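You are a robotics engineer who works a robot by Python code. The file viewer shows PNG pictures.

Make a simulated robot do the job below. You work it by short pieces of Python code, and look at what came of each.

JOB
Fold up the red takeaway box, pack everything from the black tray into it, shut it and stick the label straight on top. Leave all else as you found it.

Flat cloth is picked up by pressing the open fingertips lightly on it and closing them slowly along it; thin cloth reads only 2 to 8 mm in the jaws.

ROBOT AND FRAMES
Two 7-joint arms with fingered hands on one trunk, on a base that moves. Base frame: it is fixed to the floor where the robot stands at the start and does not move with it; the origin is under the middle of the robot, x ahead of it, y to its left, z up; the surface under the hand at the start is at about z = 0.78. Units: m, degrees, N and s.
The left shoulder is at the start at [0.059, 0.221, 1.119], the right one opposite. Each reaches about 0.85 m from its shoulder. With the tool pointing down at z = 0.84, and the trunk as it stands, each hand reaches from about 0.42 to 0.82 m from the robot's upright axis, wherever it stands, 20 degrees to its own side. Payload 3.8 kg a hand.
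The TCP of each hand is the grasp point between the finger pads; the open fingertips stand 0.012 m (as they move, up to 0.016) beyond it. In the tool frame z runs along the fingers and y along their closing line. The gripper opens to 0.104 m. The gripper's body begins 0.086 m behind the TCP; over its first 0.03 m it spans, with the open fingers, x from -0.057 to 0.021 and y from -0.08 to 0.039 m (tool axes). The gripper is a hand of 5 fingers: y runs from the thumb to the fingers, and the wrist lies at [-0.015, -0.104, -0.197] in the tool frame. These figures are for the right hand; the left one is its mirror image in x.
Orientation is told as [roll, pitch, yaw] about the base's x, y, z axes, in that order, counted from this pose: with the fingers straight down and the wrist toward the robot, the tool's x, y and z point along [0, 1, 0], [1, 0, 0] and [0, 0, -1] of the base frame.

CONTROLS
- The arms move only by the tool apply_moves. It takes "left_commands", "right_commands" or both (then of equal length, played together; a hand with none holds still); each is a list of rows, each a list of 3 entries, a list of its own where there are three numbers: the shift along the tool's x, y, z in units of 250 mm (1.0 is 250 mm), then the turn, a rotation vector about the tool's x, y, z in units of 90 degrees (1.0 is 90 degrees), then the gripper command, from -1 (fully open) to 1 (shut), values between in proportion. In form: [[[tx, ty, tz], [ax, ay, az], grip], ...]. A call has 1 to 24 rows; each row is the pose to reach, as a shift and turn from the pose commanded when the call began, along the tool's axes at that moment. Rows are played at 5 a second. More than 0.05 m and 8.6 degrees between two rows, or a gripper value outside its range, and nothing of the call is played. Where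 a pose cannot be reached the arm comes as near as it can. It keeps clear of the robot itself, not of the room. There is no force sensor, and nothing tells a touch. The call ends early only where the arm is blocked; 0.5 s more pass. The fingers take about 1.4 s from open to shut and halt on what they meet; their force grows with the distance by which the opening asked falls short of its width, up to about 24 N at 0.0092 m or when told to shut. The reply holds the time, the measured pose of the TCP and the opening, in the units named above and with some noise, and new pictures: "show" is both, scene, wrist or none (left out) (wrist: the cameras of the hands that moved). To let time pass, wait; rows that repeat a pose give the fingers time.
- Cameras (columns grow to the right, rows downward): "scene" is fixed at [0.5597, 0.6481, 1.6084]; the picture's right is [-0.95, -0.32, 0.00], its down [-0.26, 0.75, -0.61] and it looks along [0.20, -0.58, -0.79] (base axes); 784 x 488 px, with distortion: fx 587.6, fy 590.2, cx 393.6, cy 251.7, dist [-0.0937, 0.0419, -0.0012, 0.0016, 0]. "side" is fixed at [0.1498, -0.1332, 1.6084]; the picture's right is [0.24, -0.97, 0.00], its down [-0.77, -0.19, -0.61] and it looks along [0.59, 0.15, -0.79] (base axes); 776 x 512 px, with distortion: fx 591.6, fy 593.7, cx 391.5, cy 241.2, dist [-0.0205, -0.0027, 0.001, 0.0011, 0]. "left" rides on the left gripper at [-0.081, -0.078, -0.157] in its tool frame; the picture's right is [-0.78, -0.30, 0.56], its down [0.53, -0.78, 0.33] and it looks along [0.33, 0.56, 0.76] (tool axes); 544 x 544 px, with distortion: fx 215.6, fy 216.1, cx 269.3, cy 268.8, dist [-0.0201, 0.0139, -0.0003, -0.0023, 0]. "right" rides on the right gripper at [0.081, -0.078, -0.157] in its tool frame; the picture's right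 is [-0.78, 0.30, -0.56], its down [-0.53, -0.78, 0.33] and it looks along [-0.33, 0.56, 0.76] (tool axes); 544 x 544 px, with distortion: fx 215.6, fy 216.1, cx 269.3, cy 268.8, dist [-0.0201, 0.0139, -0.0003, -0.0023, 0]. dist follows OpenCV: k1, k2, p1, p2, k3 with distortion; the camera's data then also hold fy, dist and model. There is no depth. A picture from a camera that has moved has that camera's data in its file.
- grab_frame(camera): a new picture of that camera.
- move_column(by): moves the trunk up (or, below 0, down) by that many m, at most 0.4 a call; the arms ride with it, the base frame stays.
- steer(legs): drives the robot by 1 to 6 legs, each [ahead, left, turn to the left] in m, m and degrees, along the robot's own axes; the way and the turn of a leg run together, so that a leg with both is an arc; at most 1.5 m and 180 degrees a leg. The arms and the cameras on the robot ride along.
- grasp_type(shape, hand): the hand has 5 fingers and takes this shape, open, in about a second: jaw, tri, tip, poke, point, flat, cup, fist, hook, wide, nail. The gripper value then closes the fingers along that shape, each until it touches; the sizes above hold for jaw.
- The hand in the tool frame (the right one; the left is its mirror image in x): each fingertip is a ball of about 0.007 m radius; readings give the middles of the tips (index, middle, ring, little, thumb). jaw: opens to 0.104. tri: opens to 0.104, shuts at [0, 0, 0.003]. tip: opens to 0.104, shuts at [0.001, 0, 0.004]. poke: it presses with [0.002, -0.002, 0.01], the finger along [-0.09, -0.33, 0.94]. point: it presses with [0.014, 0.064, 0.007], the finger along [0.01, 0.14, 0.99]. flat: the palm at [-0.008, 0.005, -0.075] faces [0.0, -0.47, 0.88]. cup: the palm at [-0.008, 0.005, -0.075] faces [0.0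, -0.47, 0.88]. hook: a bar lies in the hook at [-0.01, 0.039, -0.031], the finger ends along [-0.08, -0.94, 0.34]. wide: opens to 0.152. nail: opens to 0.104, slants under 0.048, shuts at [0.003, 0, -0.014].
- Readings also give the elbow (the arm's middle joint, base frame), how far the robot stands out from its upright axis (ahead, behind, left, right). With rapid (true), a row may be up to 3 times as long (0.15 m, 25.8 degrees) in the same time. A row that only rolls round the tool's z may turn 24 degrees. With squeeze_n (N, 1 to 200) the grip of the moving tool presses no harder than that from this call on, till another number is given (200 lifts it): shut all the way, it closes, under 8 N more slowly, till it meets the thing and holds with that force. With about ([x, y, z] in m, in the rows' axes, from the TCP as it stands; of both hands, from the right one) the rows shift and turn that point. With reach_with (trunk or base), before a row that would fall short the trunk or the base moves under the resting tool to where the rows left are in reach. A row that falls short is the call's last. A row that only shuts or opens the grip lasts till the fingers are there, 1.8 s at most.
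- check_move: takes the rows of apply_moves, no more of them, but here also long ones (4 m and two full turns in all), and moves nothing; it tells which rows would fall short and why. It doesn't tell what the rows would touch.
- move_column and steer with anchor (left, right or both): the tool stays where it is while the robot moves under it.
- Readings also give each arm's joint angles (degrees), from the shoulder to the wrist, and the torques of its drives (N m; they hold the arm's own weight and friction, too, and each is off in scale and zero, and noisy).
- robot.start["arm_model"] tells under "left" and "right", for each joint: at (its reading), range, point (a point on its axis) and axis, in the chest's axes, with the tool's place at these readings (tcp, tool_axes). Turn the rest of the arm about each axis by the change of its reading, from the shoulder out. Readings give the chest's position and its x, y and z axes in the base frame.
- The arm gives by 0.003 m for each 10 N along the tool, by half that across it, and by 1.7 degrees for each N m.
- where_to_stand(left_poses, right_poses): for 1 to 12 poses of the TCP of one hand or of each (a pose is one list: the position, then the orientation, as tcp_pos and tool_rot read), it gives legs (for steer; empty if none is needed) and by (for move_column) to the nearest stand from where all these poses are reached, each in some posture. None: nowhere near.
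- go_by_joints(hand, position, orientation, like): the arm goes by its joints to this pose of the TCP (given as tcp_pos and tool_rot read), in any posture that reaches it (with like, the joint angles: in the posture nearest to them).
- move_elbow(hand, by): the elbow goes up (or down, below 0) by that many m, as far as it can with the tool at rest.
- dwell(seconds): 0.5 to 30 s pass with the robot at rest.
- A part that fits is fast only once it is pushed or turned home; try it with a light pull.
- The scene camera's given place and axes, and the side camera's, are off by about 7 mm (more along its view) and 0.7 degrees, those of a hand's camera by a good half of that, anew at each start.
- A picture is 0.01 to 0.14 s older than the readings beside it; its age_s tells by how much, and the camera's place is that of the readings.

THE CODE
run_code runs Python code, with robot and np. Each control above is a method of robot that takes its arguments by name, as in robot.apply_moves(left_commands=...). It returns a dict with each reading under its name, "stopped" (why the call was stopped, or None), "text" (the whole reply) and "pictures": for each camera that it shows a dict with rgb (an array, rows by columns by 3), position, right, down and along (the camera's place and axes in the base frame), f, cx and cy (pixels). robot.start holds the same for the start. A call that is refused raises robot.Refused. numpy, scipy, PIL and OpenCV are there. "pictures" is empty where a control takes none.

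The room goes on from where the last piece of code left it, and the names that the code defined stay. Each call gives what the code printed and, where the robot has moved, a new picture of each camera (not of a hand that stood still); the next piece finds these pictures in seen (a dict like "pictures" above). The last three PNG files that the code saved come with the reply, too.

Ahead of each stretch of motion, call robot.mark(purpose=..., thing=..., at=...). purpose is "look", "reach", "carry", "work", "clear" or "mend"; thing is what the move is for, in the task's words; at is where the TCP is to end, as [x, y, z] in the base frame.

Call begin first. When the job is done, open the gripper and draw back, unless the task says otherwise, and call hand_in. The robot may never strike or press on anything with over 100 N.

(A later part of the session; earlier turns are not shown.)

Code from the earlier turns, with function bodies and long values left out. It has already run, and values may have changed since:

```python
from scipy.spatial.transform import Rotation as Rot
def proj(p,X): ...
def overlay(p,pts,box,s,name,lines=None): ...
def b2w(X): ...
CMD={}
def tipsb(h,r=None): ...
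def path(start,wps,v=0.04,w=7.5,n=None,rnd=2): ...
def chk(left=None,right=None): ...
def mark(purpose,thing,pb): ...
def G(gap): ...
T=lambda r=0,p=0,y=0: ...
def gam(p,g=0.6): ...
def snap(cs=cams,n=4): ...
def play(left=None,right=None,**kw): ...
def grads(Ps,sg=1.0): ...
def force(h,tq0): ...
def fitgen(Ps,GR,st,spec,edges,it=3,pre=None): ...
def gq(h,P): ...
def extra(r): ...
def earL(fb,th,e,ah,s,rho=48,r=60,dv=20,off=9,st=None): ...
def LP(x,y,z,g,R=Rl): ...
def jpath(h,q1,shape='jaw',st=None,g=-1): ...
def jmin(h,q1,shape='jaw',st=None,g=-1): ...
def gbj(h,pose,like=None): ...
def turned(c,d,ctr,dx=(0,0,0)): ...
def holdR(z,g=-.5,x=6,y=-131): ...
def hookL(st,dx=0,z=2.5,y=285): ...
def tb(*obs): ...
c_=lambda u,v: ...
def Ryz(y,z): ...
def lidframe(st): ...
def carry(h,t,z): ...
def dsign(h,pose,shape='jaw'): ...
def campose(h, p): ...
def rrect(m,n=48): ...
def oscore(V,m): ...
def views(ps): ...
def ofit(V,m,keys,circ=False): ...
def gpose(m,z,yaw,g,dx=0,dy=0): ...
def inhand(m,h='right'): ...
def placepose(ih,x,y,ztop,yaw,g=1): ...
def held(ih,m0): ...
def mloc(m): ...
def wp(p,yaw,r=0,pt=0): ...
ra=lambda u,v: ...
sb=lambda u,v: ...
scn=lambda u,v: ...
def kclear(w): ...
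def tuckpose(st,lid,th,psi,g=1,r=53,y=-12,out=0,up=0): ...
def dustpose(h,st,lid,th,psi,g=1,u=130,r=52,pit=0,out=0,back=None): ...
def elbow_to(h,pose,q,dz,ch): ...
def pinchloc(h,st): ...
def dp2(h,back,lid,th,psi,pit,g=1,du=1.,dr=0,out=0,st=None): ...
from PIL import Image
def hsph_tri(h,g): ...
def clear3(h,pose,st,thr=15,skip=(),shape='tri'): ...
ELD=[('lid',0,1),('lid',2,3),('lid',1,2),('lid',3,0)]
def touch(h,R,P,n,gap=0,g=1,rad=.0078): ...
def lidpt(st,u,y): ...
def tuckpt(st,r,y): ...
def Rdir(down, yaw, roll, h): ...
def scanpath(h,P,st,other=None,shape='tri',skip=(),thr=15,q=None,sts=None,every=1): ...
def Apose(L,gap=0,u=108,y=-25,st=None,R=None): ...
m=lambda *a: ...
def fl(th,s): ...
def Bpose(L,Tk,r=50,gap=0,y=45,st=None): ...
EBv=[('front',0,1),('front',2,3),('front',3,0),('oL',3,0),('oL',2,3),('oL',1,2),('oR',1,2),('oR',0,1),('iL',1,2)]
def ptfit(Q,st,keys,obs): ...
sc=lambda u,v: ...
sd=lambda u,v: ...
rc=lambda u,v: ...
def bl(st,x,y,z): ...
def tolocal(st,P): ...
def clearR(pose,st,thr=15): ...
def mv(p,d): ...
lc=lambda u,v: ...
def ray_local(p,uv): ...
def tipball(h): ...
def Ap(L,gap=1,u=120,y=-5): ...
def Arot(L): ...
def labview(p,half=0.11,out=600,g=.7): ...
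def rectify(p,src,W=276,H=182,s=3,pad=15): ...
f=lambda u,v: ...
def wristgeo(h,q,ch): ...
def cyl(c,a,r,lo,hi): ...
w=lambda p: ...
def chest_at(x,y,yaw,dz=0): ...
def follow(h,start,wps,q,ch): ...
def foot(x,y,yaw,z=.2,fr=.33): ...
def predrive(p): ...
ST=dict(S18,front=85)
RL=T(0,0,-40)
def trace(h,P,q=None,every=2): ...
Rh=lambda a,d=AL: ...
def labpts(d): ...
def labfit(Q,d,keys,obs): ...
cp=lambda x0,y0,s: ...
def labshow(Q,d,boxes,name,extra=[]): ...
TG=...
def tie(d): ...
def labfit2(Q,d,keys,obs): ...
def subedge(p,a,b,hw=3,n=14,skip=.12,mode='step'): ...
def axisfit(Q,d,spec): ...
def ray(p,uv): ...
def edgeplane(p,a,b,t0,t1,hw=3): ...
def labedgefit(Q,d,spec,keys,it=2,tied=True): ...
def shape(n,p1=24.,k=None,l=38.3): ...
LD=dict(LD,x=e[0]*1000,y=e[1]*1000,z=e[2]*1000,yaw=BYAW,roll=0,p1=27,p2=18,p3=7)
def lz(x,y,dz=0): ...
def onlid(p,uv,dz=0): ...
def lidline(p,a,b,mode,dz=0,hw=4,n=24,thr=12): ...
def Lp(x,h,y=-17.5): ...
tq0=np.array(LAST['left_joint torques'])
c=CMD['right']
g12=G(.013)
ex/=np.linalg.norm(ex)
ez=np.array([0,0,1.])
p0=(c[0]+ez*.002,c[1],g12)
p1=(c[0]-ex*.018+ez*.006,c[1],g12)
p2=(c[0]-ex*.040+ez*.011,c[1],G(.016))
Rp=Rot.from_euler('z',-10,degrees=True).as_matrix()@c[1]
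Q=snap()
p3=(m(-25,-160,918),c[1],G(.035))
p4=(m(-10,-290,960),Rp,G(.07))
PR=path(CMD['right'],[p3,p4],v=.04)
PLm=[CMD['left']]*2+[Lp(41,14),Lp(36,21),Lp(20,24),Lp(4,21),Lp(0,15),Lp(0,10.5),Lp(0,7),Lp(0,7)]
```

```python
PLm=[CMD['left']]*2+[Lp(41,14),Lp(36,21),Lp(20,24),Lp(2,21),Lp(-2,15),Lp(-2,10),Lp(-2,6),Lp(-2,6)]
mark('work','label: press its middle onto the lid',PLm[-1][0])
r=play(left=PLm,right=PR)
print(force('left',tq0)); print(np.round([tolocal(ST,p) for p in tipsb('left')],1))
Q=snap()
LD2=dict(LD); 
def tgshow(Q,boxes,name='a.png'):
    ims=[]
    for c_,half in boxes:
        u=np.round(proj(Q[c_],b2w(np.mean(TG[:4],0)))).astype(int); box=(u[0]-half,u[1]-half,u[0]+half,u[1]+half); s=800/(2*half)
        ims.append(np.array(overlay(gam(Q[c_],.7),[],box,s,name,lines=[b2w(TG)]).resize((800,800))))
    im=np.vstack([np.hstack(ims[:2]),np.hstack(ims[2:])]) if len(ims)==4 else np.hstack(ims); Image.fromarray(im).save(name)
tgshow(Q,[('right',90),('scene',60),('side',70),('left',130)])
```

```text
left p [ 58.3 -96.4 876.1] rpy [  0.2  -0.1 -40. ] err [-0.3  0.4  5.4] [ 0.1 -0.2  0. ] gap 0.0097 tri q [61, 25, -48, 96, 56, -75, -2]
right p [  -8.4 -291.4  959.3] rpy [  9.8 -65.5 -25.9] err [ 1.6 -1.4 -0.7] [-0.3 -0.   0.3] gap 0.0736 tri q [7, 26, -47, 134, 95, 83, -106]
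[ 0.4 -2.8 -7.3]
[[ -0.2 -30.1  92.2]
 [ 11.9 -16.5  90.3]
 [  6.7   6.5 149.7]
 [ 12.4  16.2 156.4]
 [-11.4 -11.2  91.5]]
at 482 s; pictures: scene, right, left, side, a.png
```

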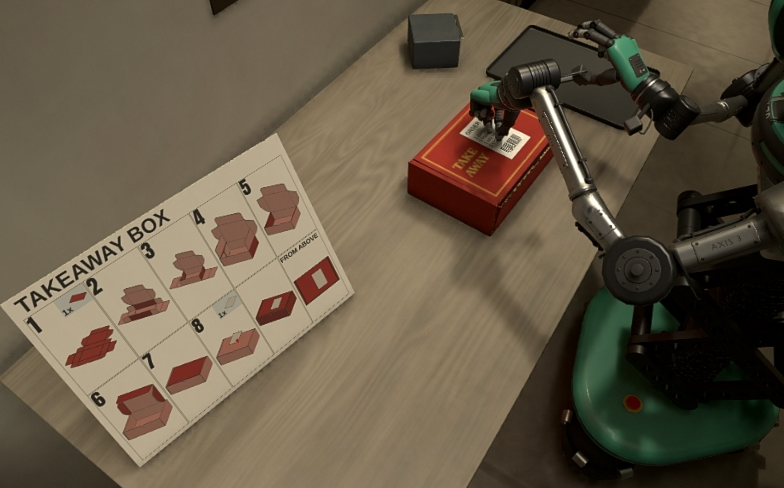

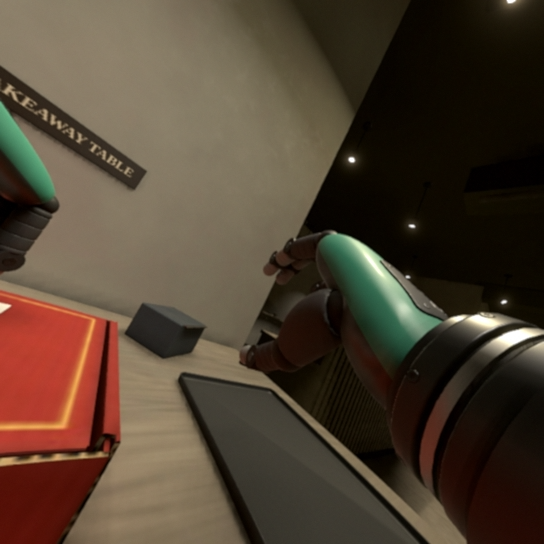

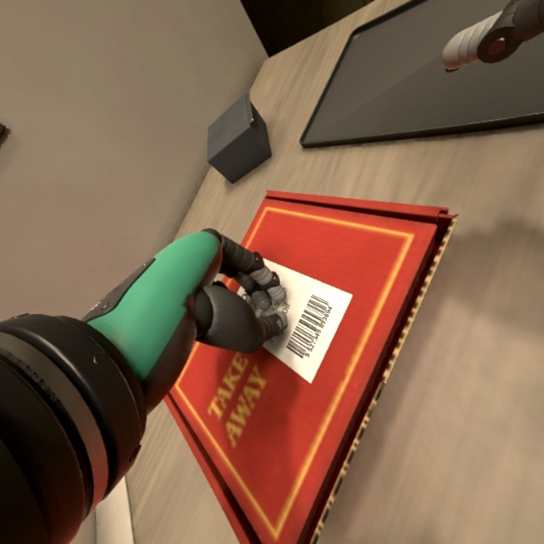

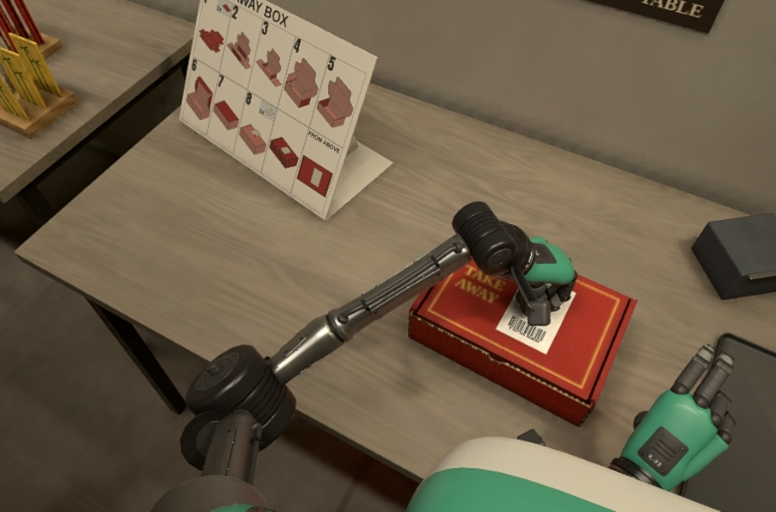

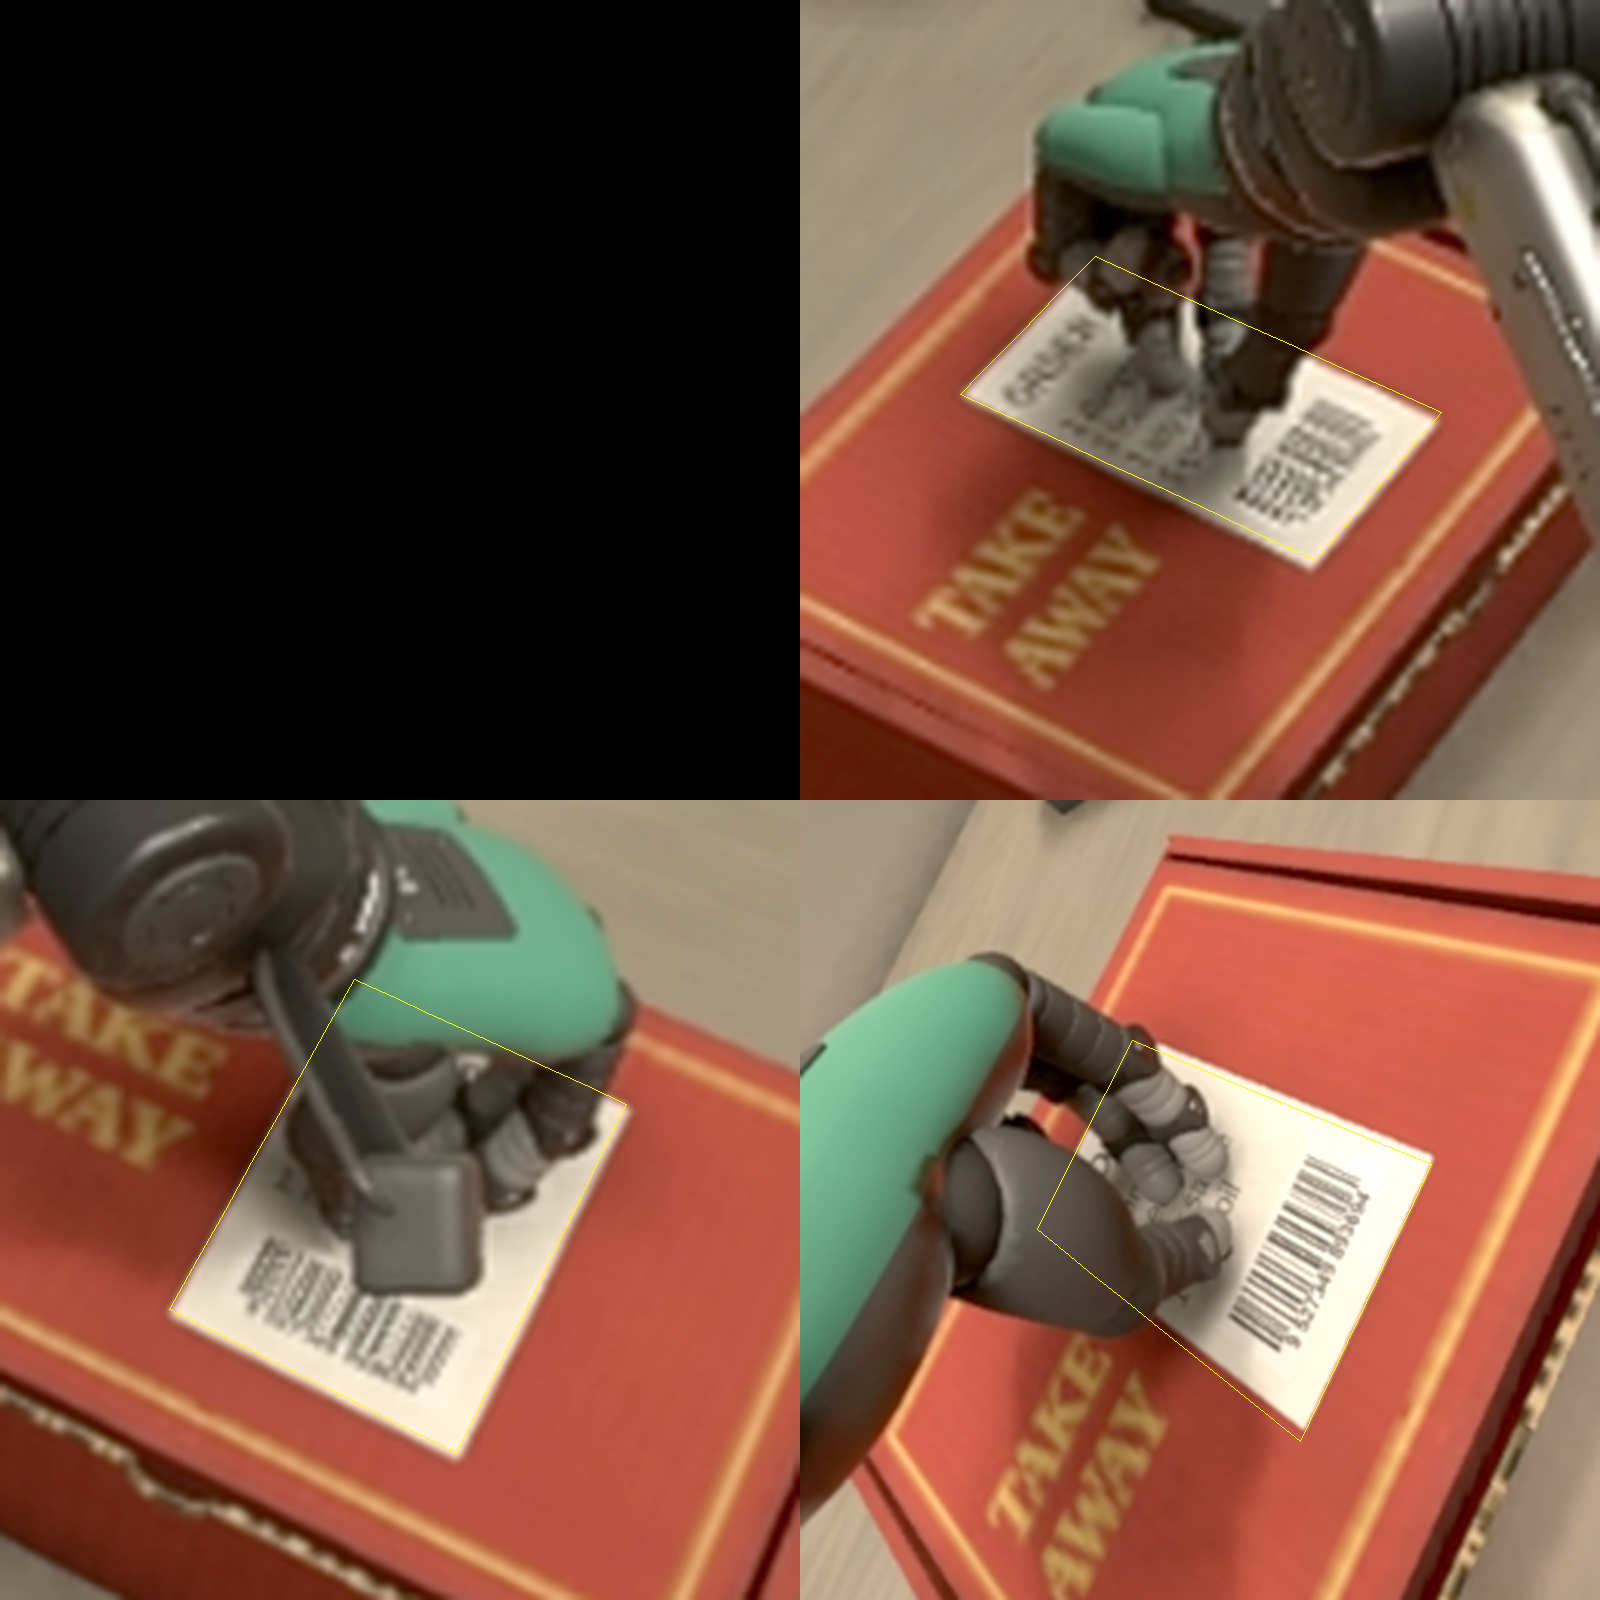

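```python
PLn=[Lp(-2,13),Lp(-6,20),Lp(-21,23),Lp(-36,20),Lp(-39,14),Lp(-39,9),Lp(-39,5),Lp(-39,5)]
mark('work','label: press its near end onto the lid',PLn[-1][0])
r=play(left=PLn)
print(force('left',tq0)); print(np.round([tolocal(ST,p) for p in tipsb('left')],1))
Q=snap()
tgshow(Q,[('scene',60),('left',150)])
```

```text
left p [ 21.  -96.  875.7] rpy [  0.2  -0.2 -40. ] err [-0.6 -1.1  6.8] [ 0.  -0.3  0. ] gap 0.0101 tri q [58, 30, -48, 105, 56, -75, 2]
right p [  -8.6 -291.6  959.5] rpy [  9.7 -65.5 -26. ] err [ 1.4 -1.6 -0.5] [-0.3 -0.   0.1] gap 0.0736 tri q [7, 26, -47, 134, 95, 83, -106]
[ -0.7  -1.  -10.9]
[[-36.3 -32.6  89.4]
 [-25.4 -18.1  89.9]
 [-30.6   5.  149.3]
 [-24.9  14.7 156. ]
 [-49.2 -10.9  90.7]]
at 484 s; pictures: scene, left, side, a.png
```

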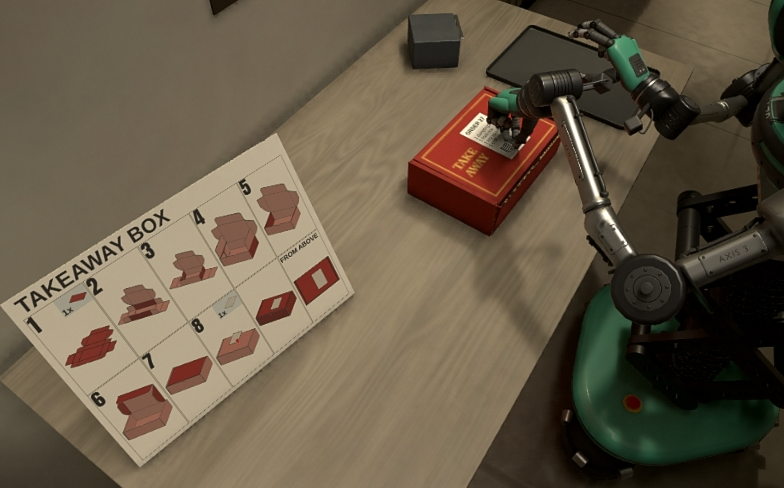

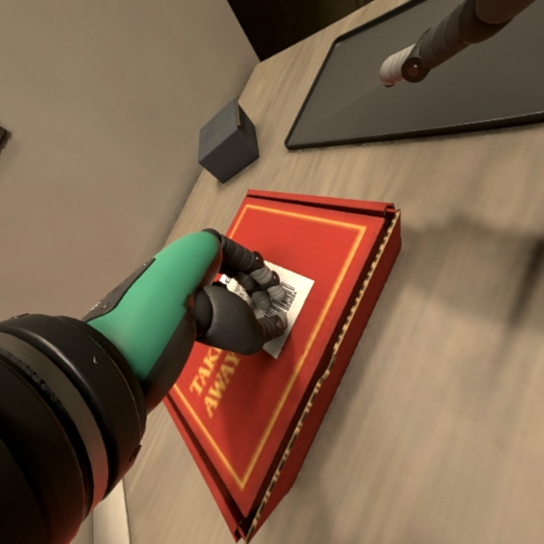

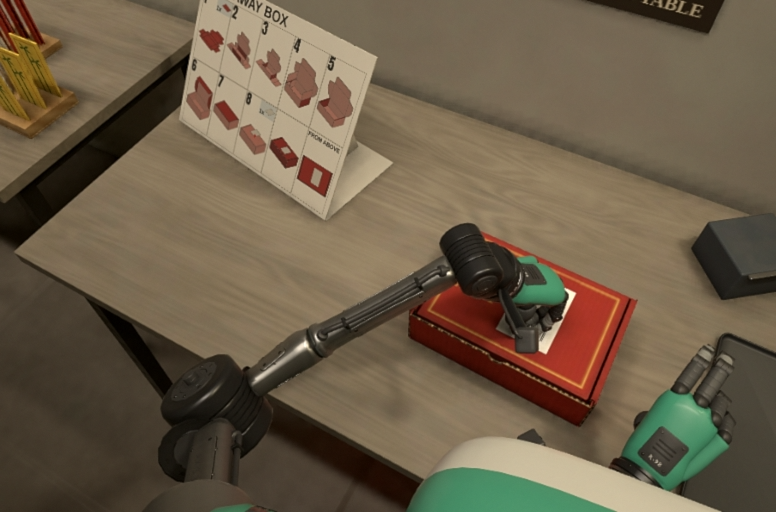

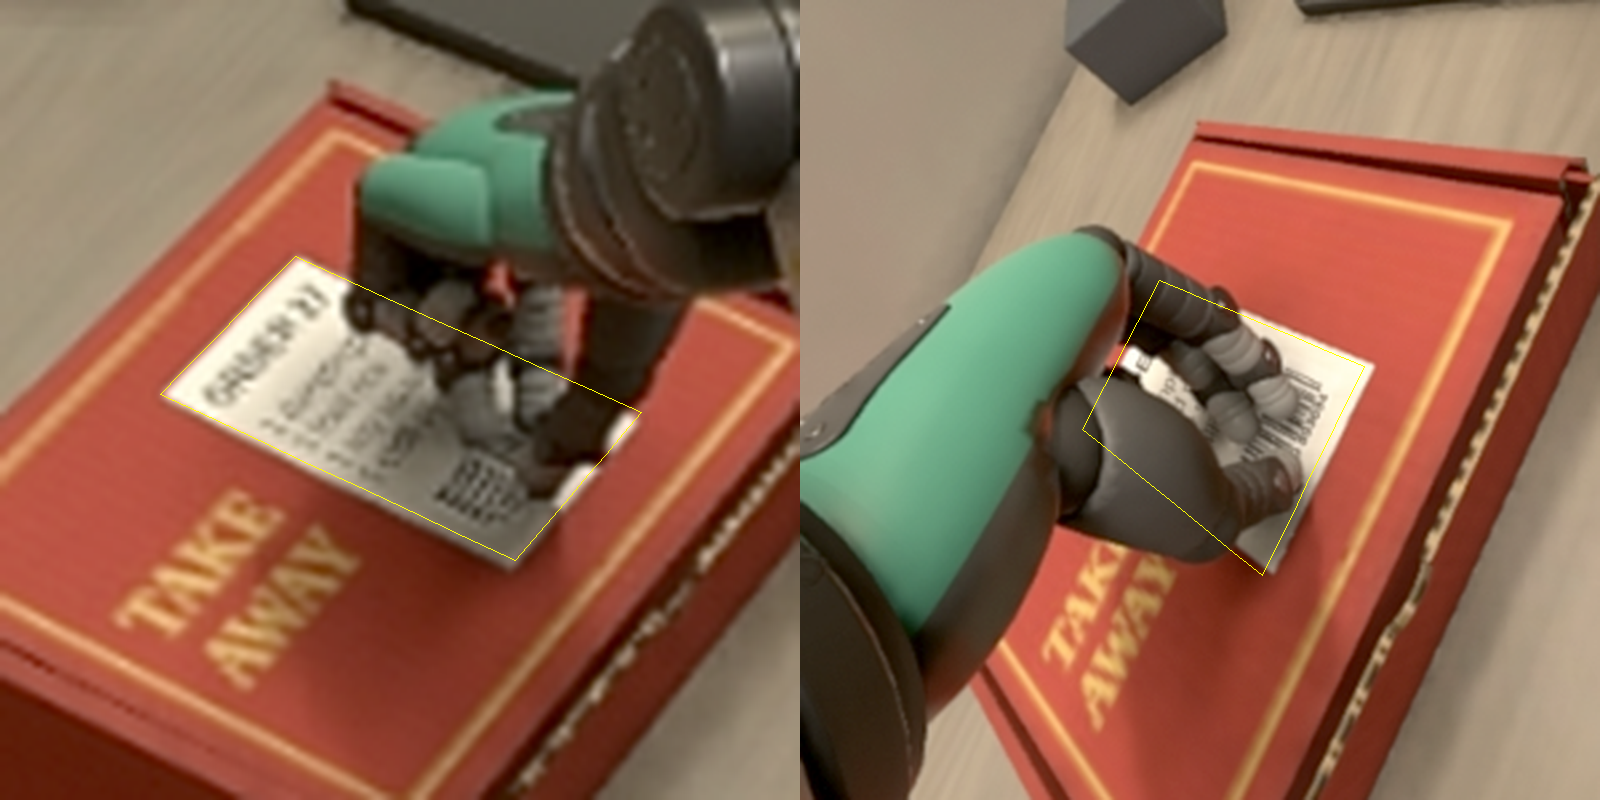

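```python
cl=CMD['left']
w1=Lp(-39,16); w2=(Lp(-42,60)[0],RL,G(.03)); w3=(m(-25,40,985),T(0,0,-30),-1)
PLo=[cl,w1]+path(w1,[w2,w3],v=.04)
cr=CMD['right']
PRo=[cr]*2+path(cr,[(cr[0]+m(-15,-20,15),cr[1],-1)],n=len(PLo)-2)
scanpath('left',PLo,ST,other=PRo)
print([dsign('left',p) for p in PLo])
r_=chk(left=PLo,right=PRo)
crop_=Image.fromarray(gam(Q['left'],.8)['rgb'].astype(np.uint8)).crop((200,230,340,370)).resize((980,980),Image.BICUBIC); crop_.save('b.png')
```

```text
0 [ 22 -95 869] [ 57  30 -49 104  56 -75   2] e0 hh 76 {'lid': 'middle -5'}
1 [ 22 -95 880] [ 58  30 -48 104  56 -76   2] e0 hh 83 {'lid': 'middle 6'}
2 [ 17 -88 916] [ 61  30 -46 106  59 -80   4] e0 hh 111 {}
3 [  7 -59 938] [ 62  34 -43 110  62 -83   5] e0 hh 137 {}
4 [ -3 -27 955] [ 61  39 -39 112  65 -84   5] e0 hh 164 {}
5 [-14   7 970] [ 60  44 -35 114  68 -85   5] e0 hh 193 {}
6 [-25  40 985] [ 59  48 -31 115  71 -86   5] e0 hh 223 {}
[('palm', 363), ('palm', 364), ('palm', 366), ('palm', 347), ('little', 326), ('little', 302), ('little', 281)]
every row is in reach
left fingertips at the last pose, as now bent (base frame): [[0.59, -0.091, 0.983], [0.603, -0.078, 0.983], [0.601, -0.054, 1.042], [0.608, -0.046, 1.049], [0.58, -0.068, 0.984]]
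right fingertips at the last pose, as now bent (base frame): [[0.524, -0.422, 1.012], [0.515, -0.436, 1.011], [0.444, -0.411, 0.989], [0.433, -0.417, 0.99], [0.493, -0.407, 0.934]]
at 484 s; pictures: scene, side, b.png
```

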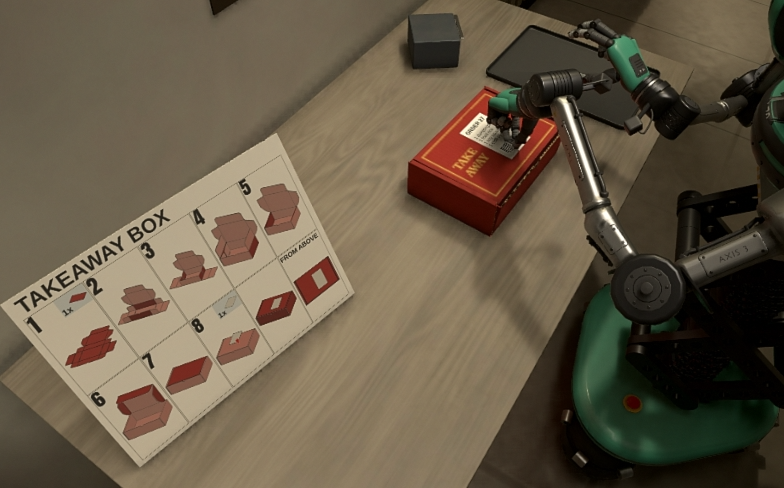

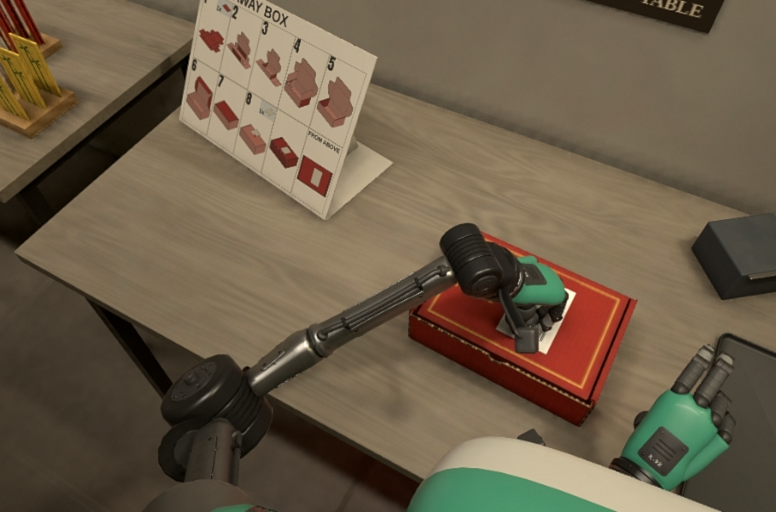

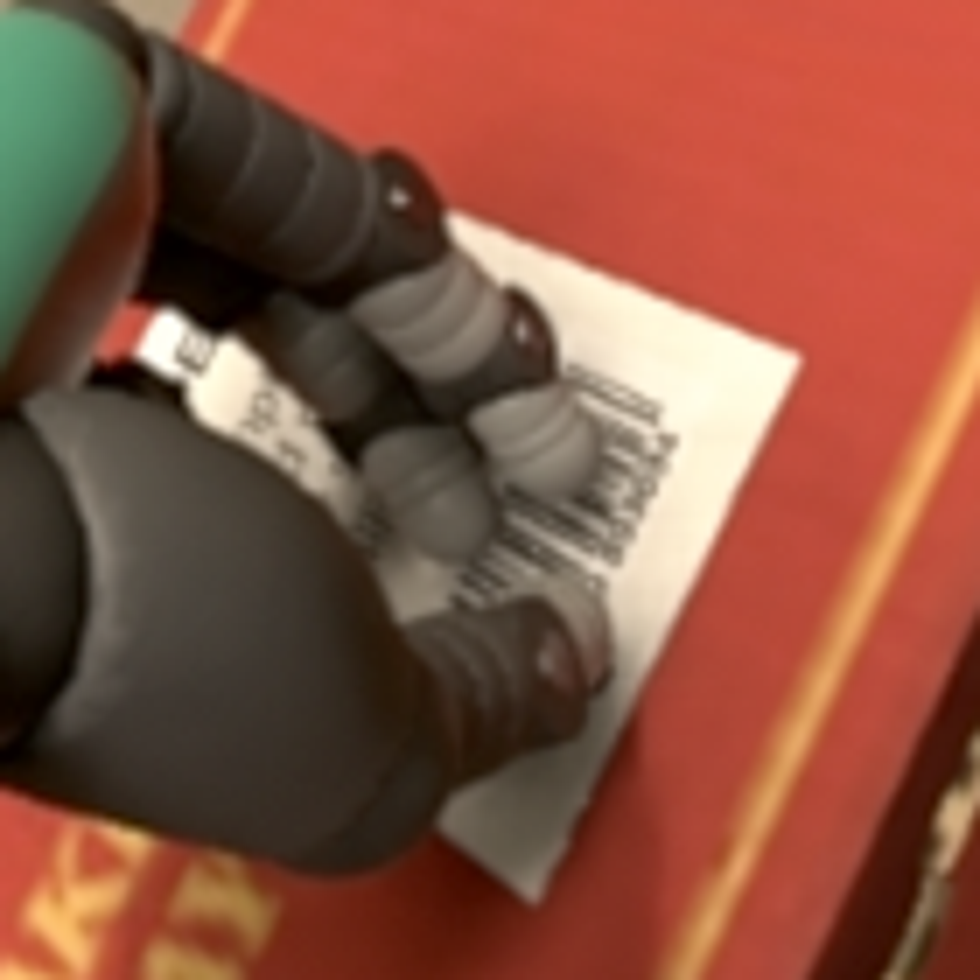

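```python
mark('clear','shut box with its label',w3[0])
r=play(left=PLo,right=PRo)
Q=snap()
tgshow(Q,[('scene',95),('side',130)])
Image.fromarray(gam(Q['left'],.8)['rgb'].astype(np.uint8)).resize((1088,1088),Image.BICUBIC).save('b.png')
```

```text
left p [-23.7  38.5 987. ] rpy [  0.   -0.4 -30.2] err [ 1.3 -1.5  2. ] [-0.2 -0.3 -0.2] gap 0.0694 tri q [59, 48, -30, 115, 71, -87, 5]
right p [ -24.4 -311.   975.4] rpy [  9.6 -65.6 -25.8] err [ 0.6 -1.   0.4] [-0.4 -0.1  0.2] gap 0.0994 tri q [4, 29, -46, 140, 95, 84, -108]
at 486 s; pictures: scene, right, left, side, a.png, b.png
```

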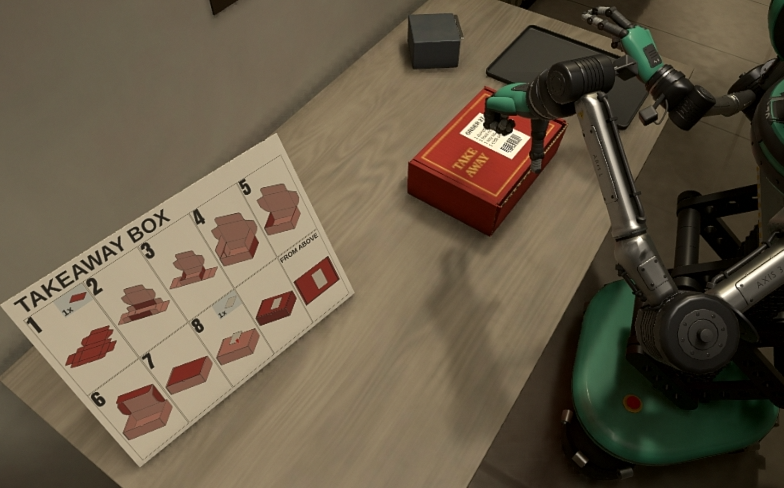

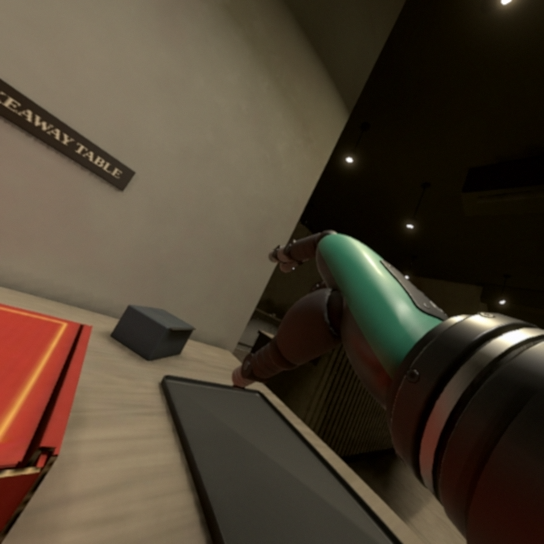

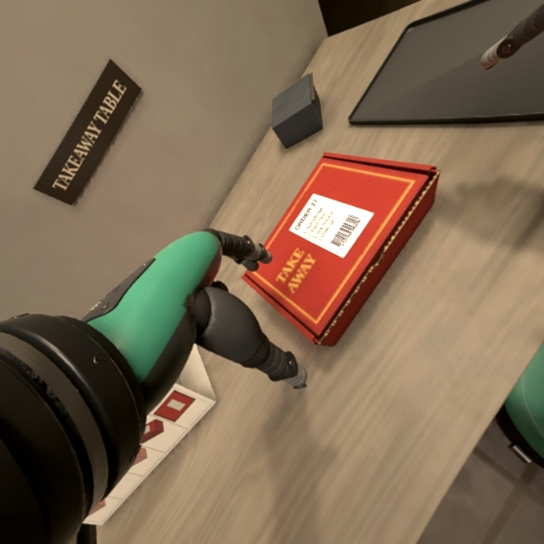

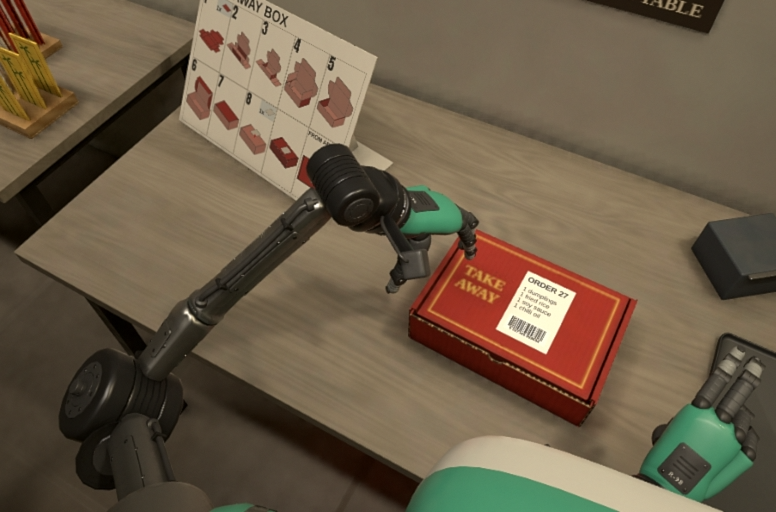

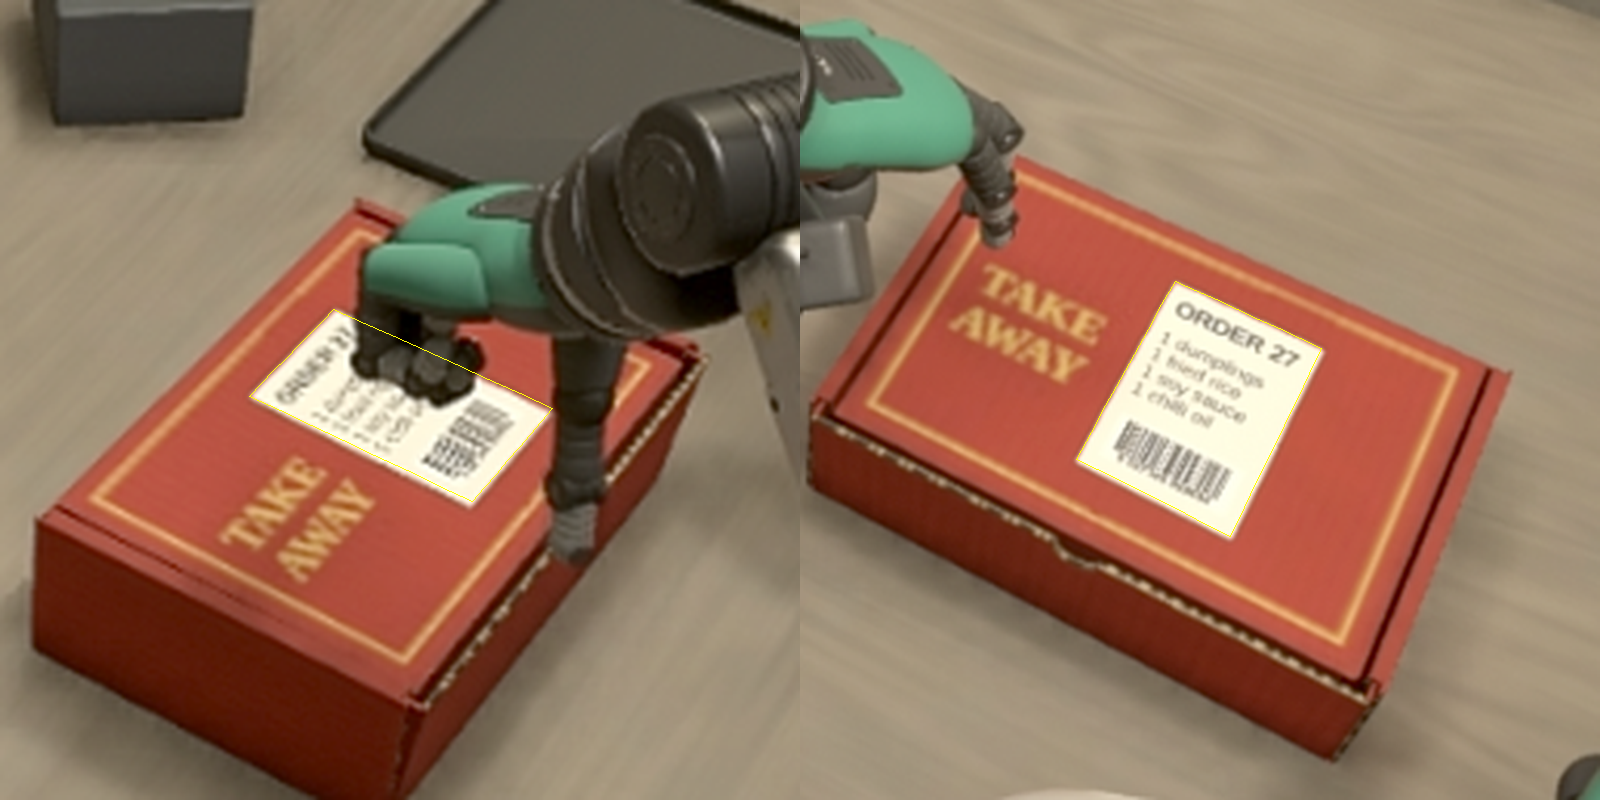

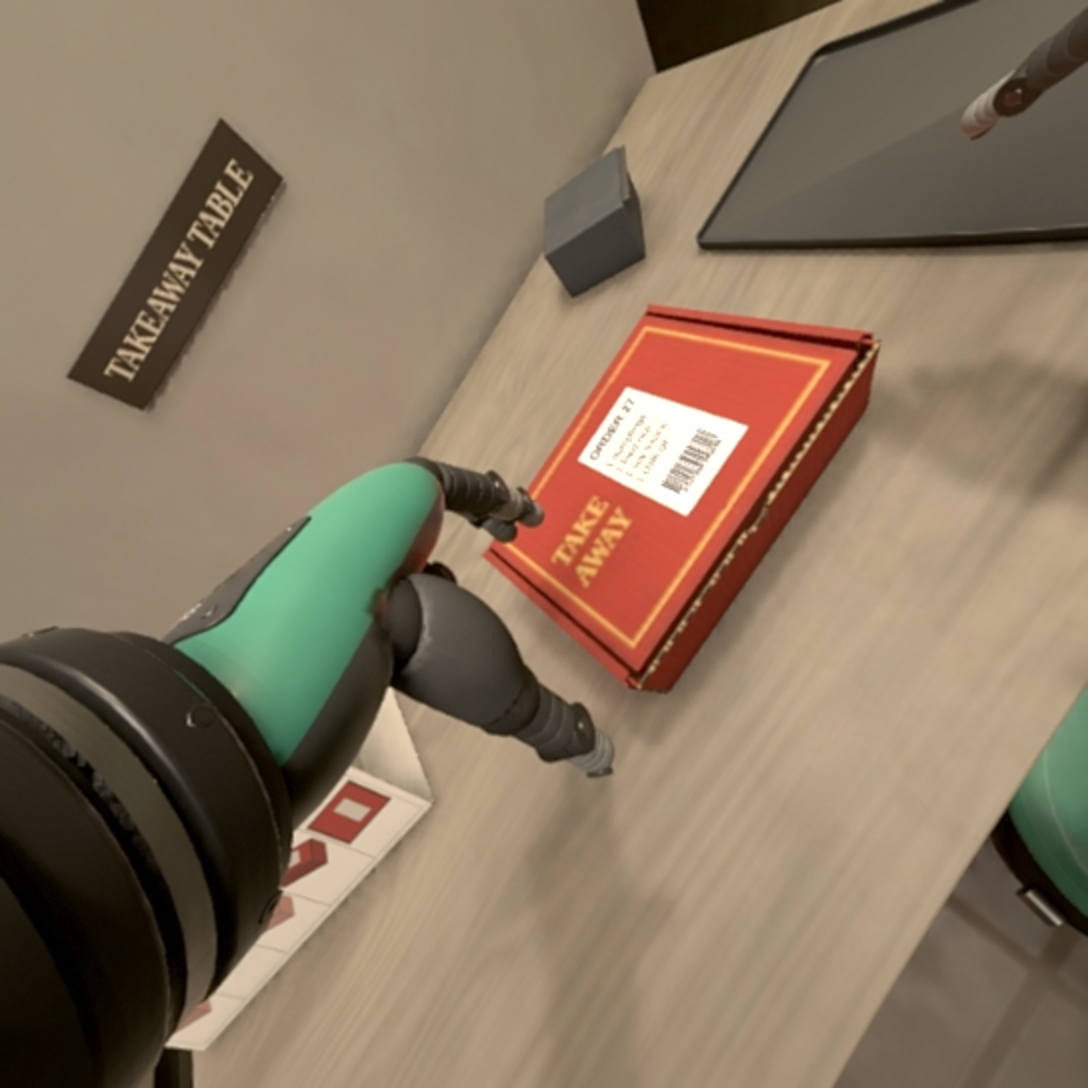

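```python
Q=snap(n=6)
for c_ in ('side','left'):
    print(c_)
    for nm,a,b,mode in [('lab far',(57.5,-50),(57.5,15),'step'),('lab near',(-57.5,-50),(-57.5,15),'step'),('lab left',(-52,20.5),(52,20.5),'step'),('lab right',(-52,-55.5),(52,-55.5),'step'),
                    ('frame back',(76.5,-100),(76.5,70),'ridge'),('frame front',(-76.5,-100),(-76.5,100),'ridge'),('frame left',(-65,114.5),(30,114.5),'ridge'),('frame right',(-65,-114.5),(65,-114.5),'ridge')]:
        try: print('  ',nm,lidline(Q[c_],a,b,mode))
        except Exception as e: print('  ',nm,'err',e)
S0=robot.start['pictures']
im=np.vstack([np.hstack([S0['scene']['rgb'],Q['scene']['rgb'].astype(np.uint8)]),np.pad(np.hstack([S0['side']['rgb'],Q['side']['rgb'].astype(np.uint8)]),((0,0),(0,16),(0,0)))])
Image.fromarray(im).save('a.png')
print(fitgen(Q,grads(Q),dict(ST),[('lid',3),('x',2),('y',2),('front',3)],EBv+ELD,2))
```

```text
side
   lab far pos 56.9 yaw -0.11 rms 0.08 n 24
   lab near pos -57.7 yaw 0.00 rms 0.03 n 24
   lab left pos 19.9 yaw -0.03 rms 0.04 n 24
   lab right pos -56.4 yaw -0.13 rms 0.05 n 24
   frame back pos 76.8 yaw 0.21 rms 0.04 n 19
   frame front pos -78.6 yaw 0.17 rms 0.04 n 24
   frame left pos 115.7 yaw 0.25 rms 0.02 n 24
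   frame right pos -114.3 yaw 0.16 rms 0.01 n 24
left
   lab far pos 57.1 yaw -0.30 rms 0.06 n 24
   lab near pos -58.1 yaw -0.23 rms 0.04 n 24
   lab left pos 19.3 yaw -0.22 rms 0.07 n 24
   lab right pos -57.4 yaw -0.36 rms 0.05 n 24
   frame back pos 76.2 yaw -0.03 rms 0.02 n 12
   frame front pos -78.6 yaw 0.02 rms 0.02 n 24
   frame left pos 114.6 yaw 0.10 rms 0.02 n 24
   frame right pos -114.1 yaw -0.11 rms 0.02 n 24
{'lid': 91.2, 'x': 60.0, 'y': -79.2, 'front': 84.5}
{'yaw': -2.975000000000001, 'x': 60.0, 'y': -79.24693366980449, 'front': 84.5, 'back': 90.5, 'lid': 91.16666666666667, 'eBL': 90, 'eFL': 90, 'eBR': 90, 'eFR': 90, 'oR': 90, 'iR': 180, 'dL': 89, 'oL': 90, 'iL': 180, 'dR': 89, 'tuck': 90, 'z': 0}
at 486 s; pictures: a.png
```

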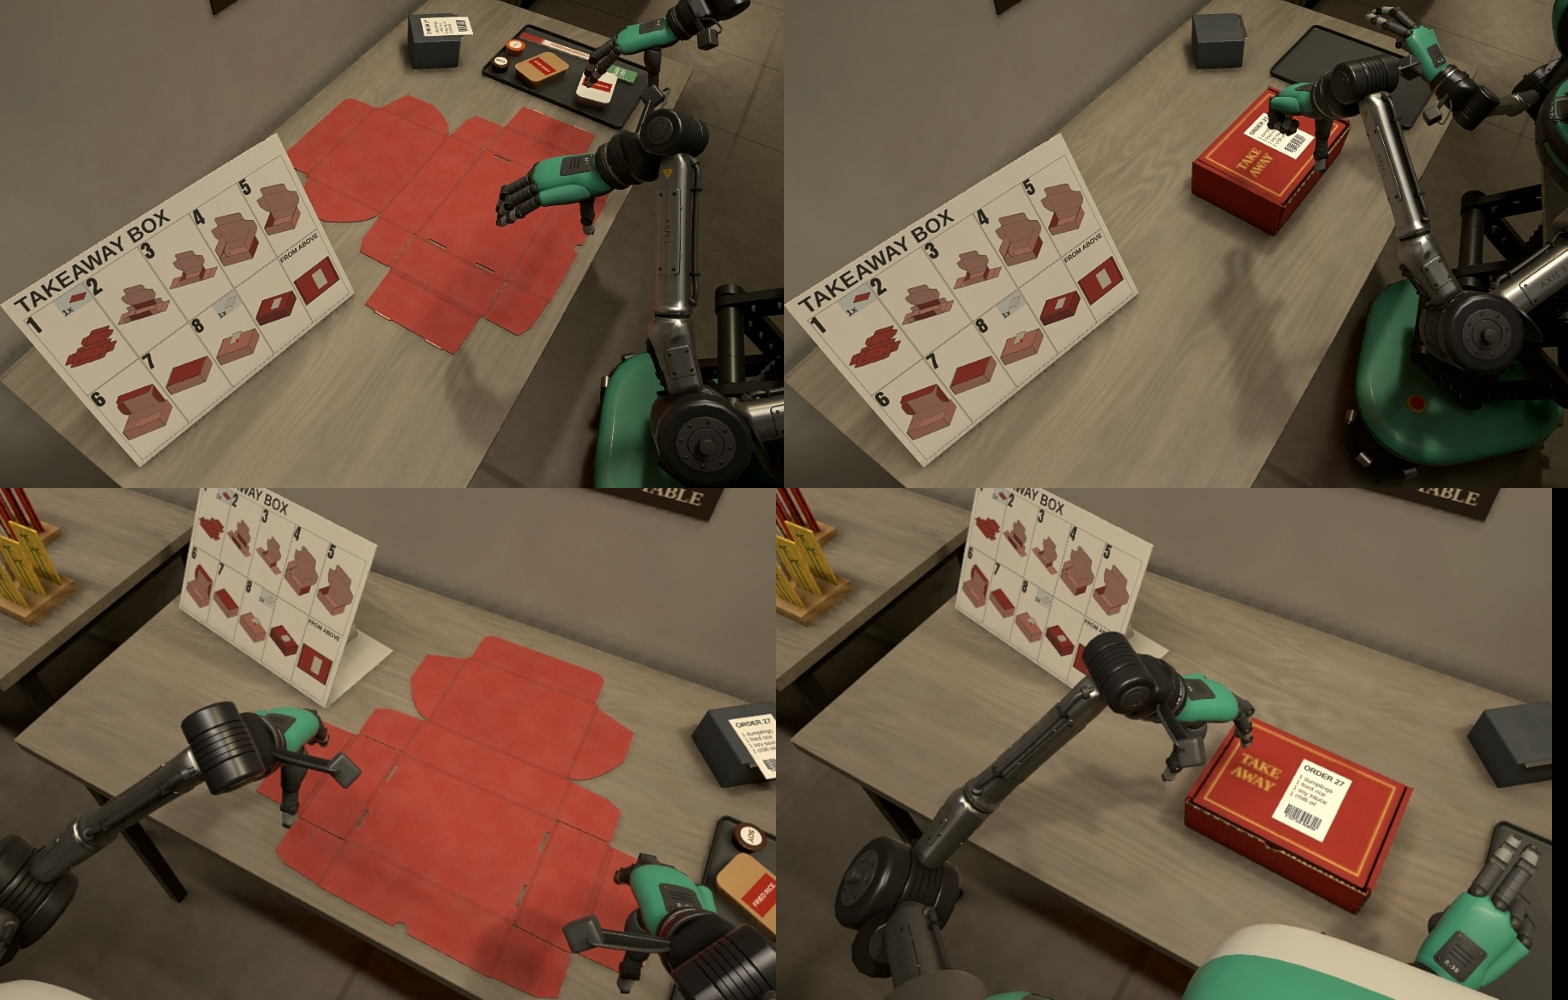

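Request:
hand_in()

```text
Handed in.
```

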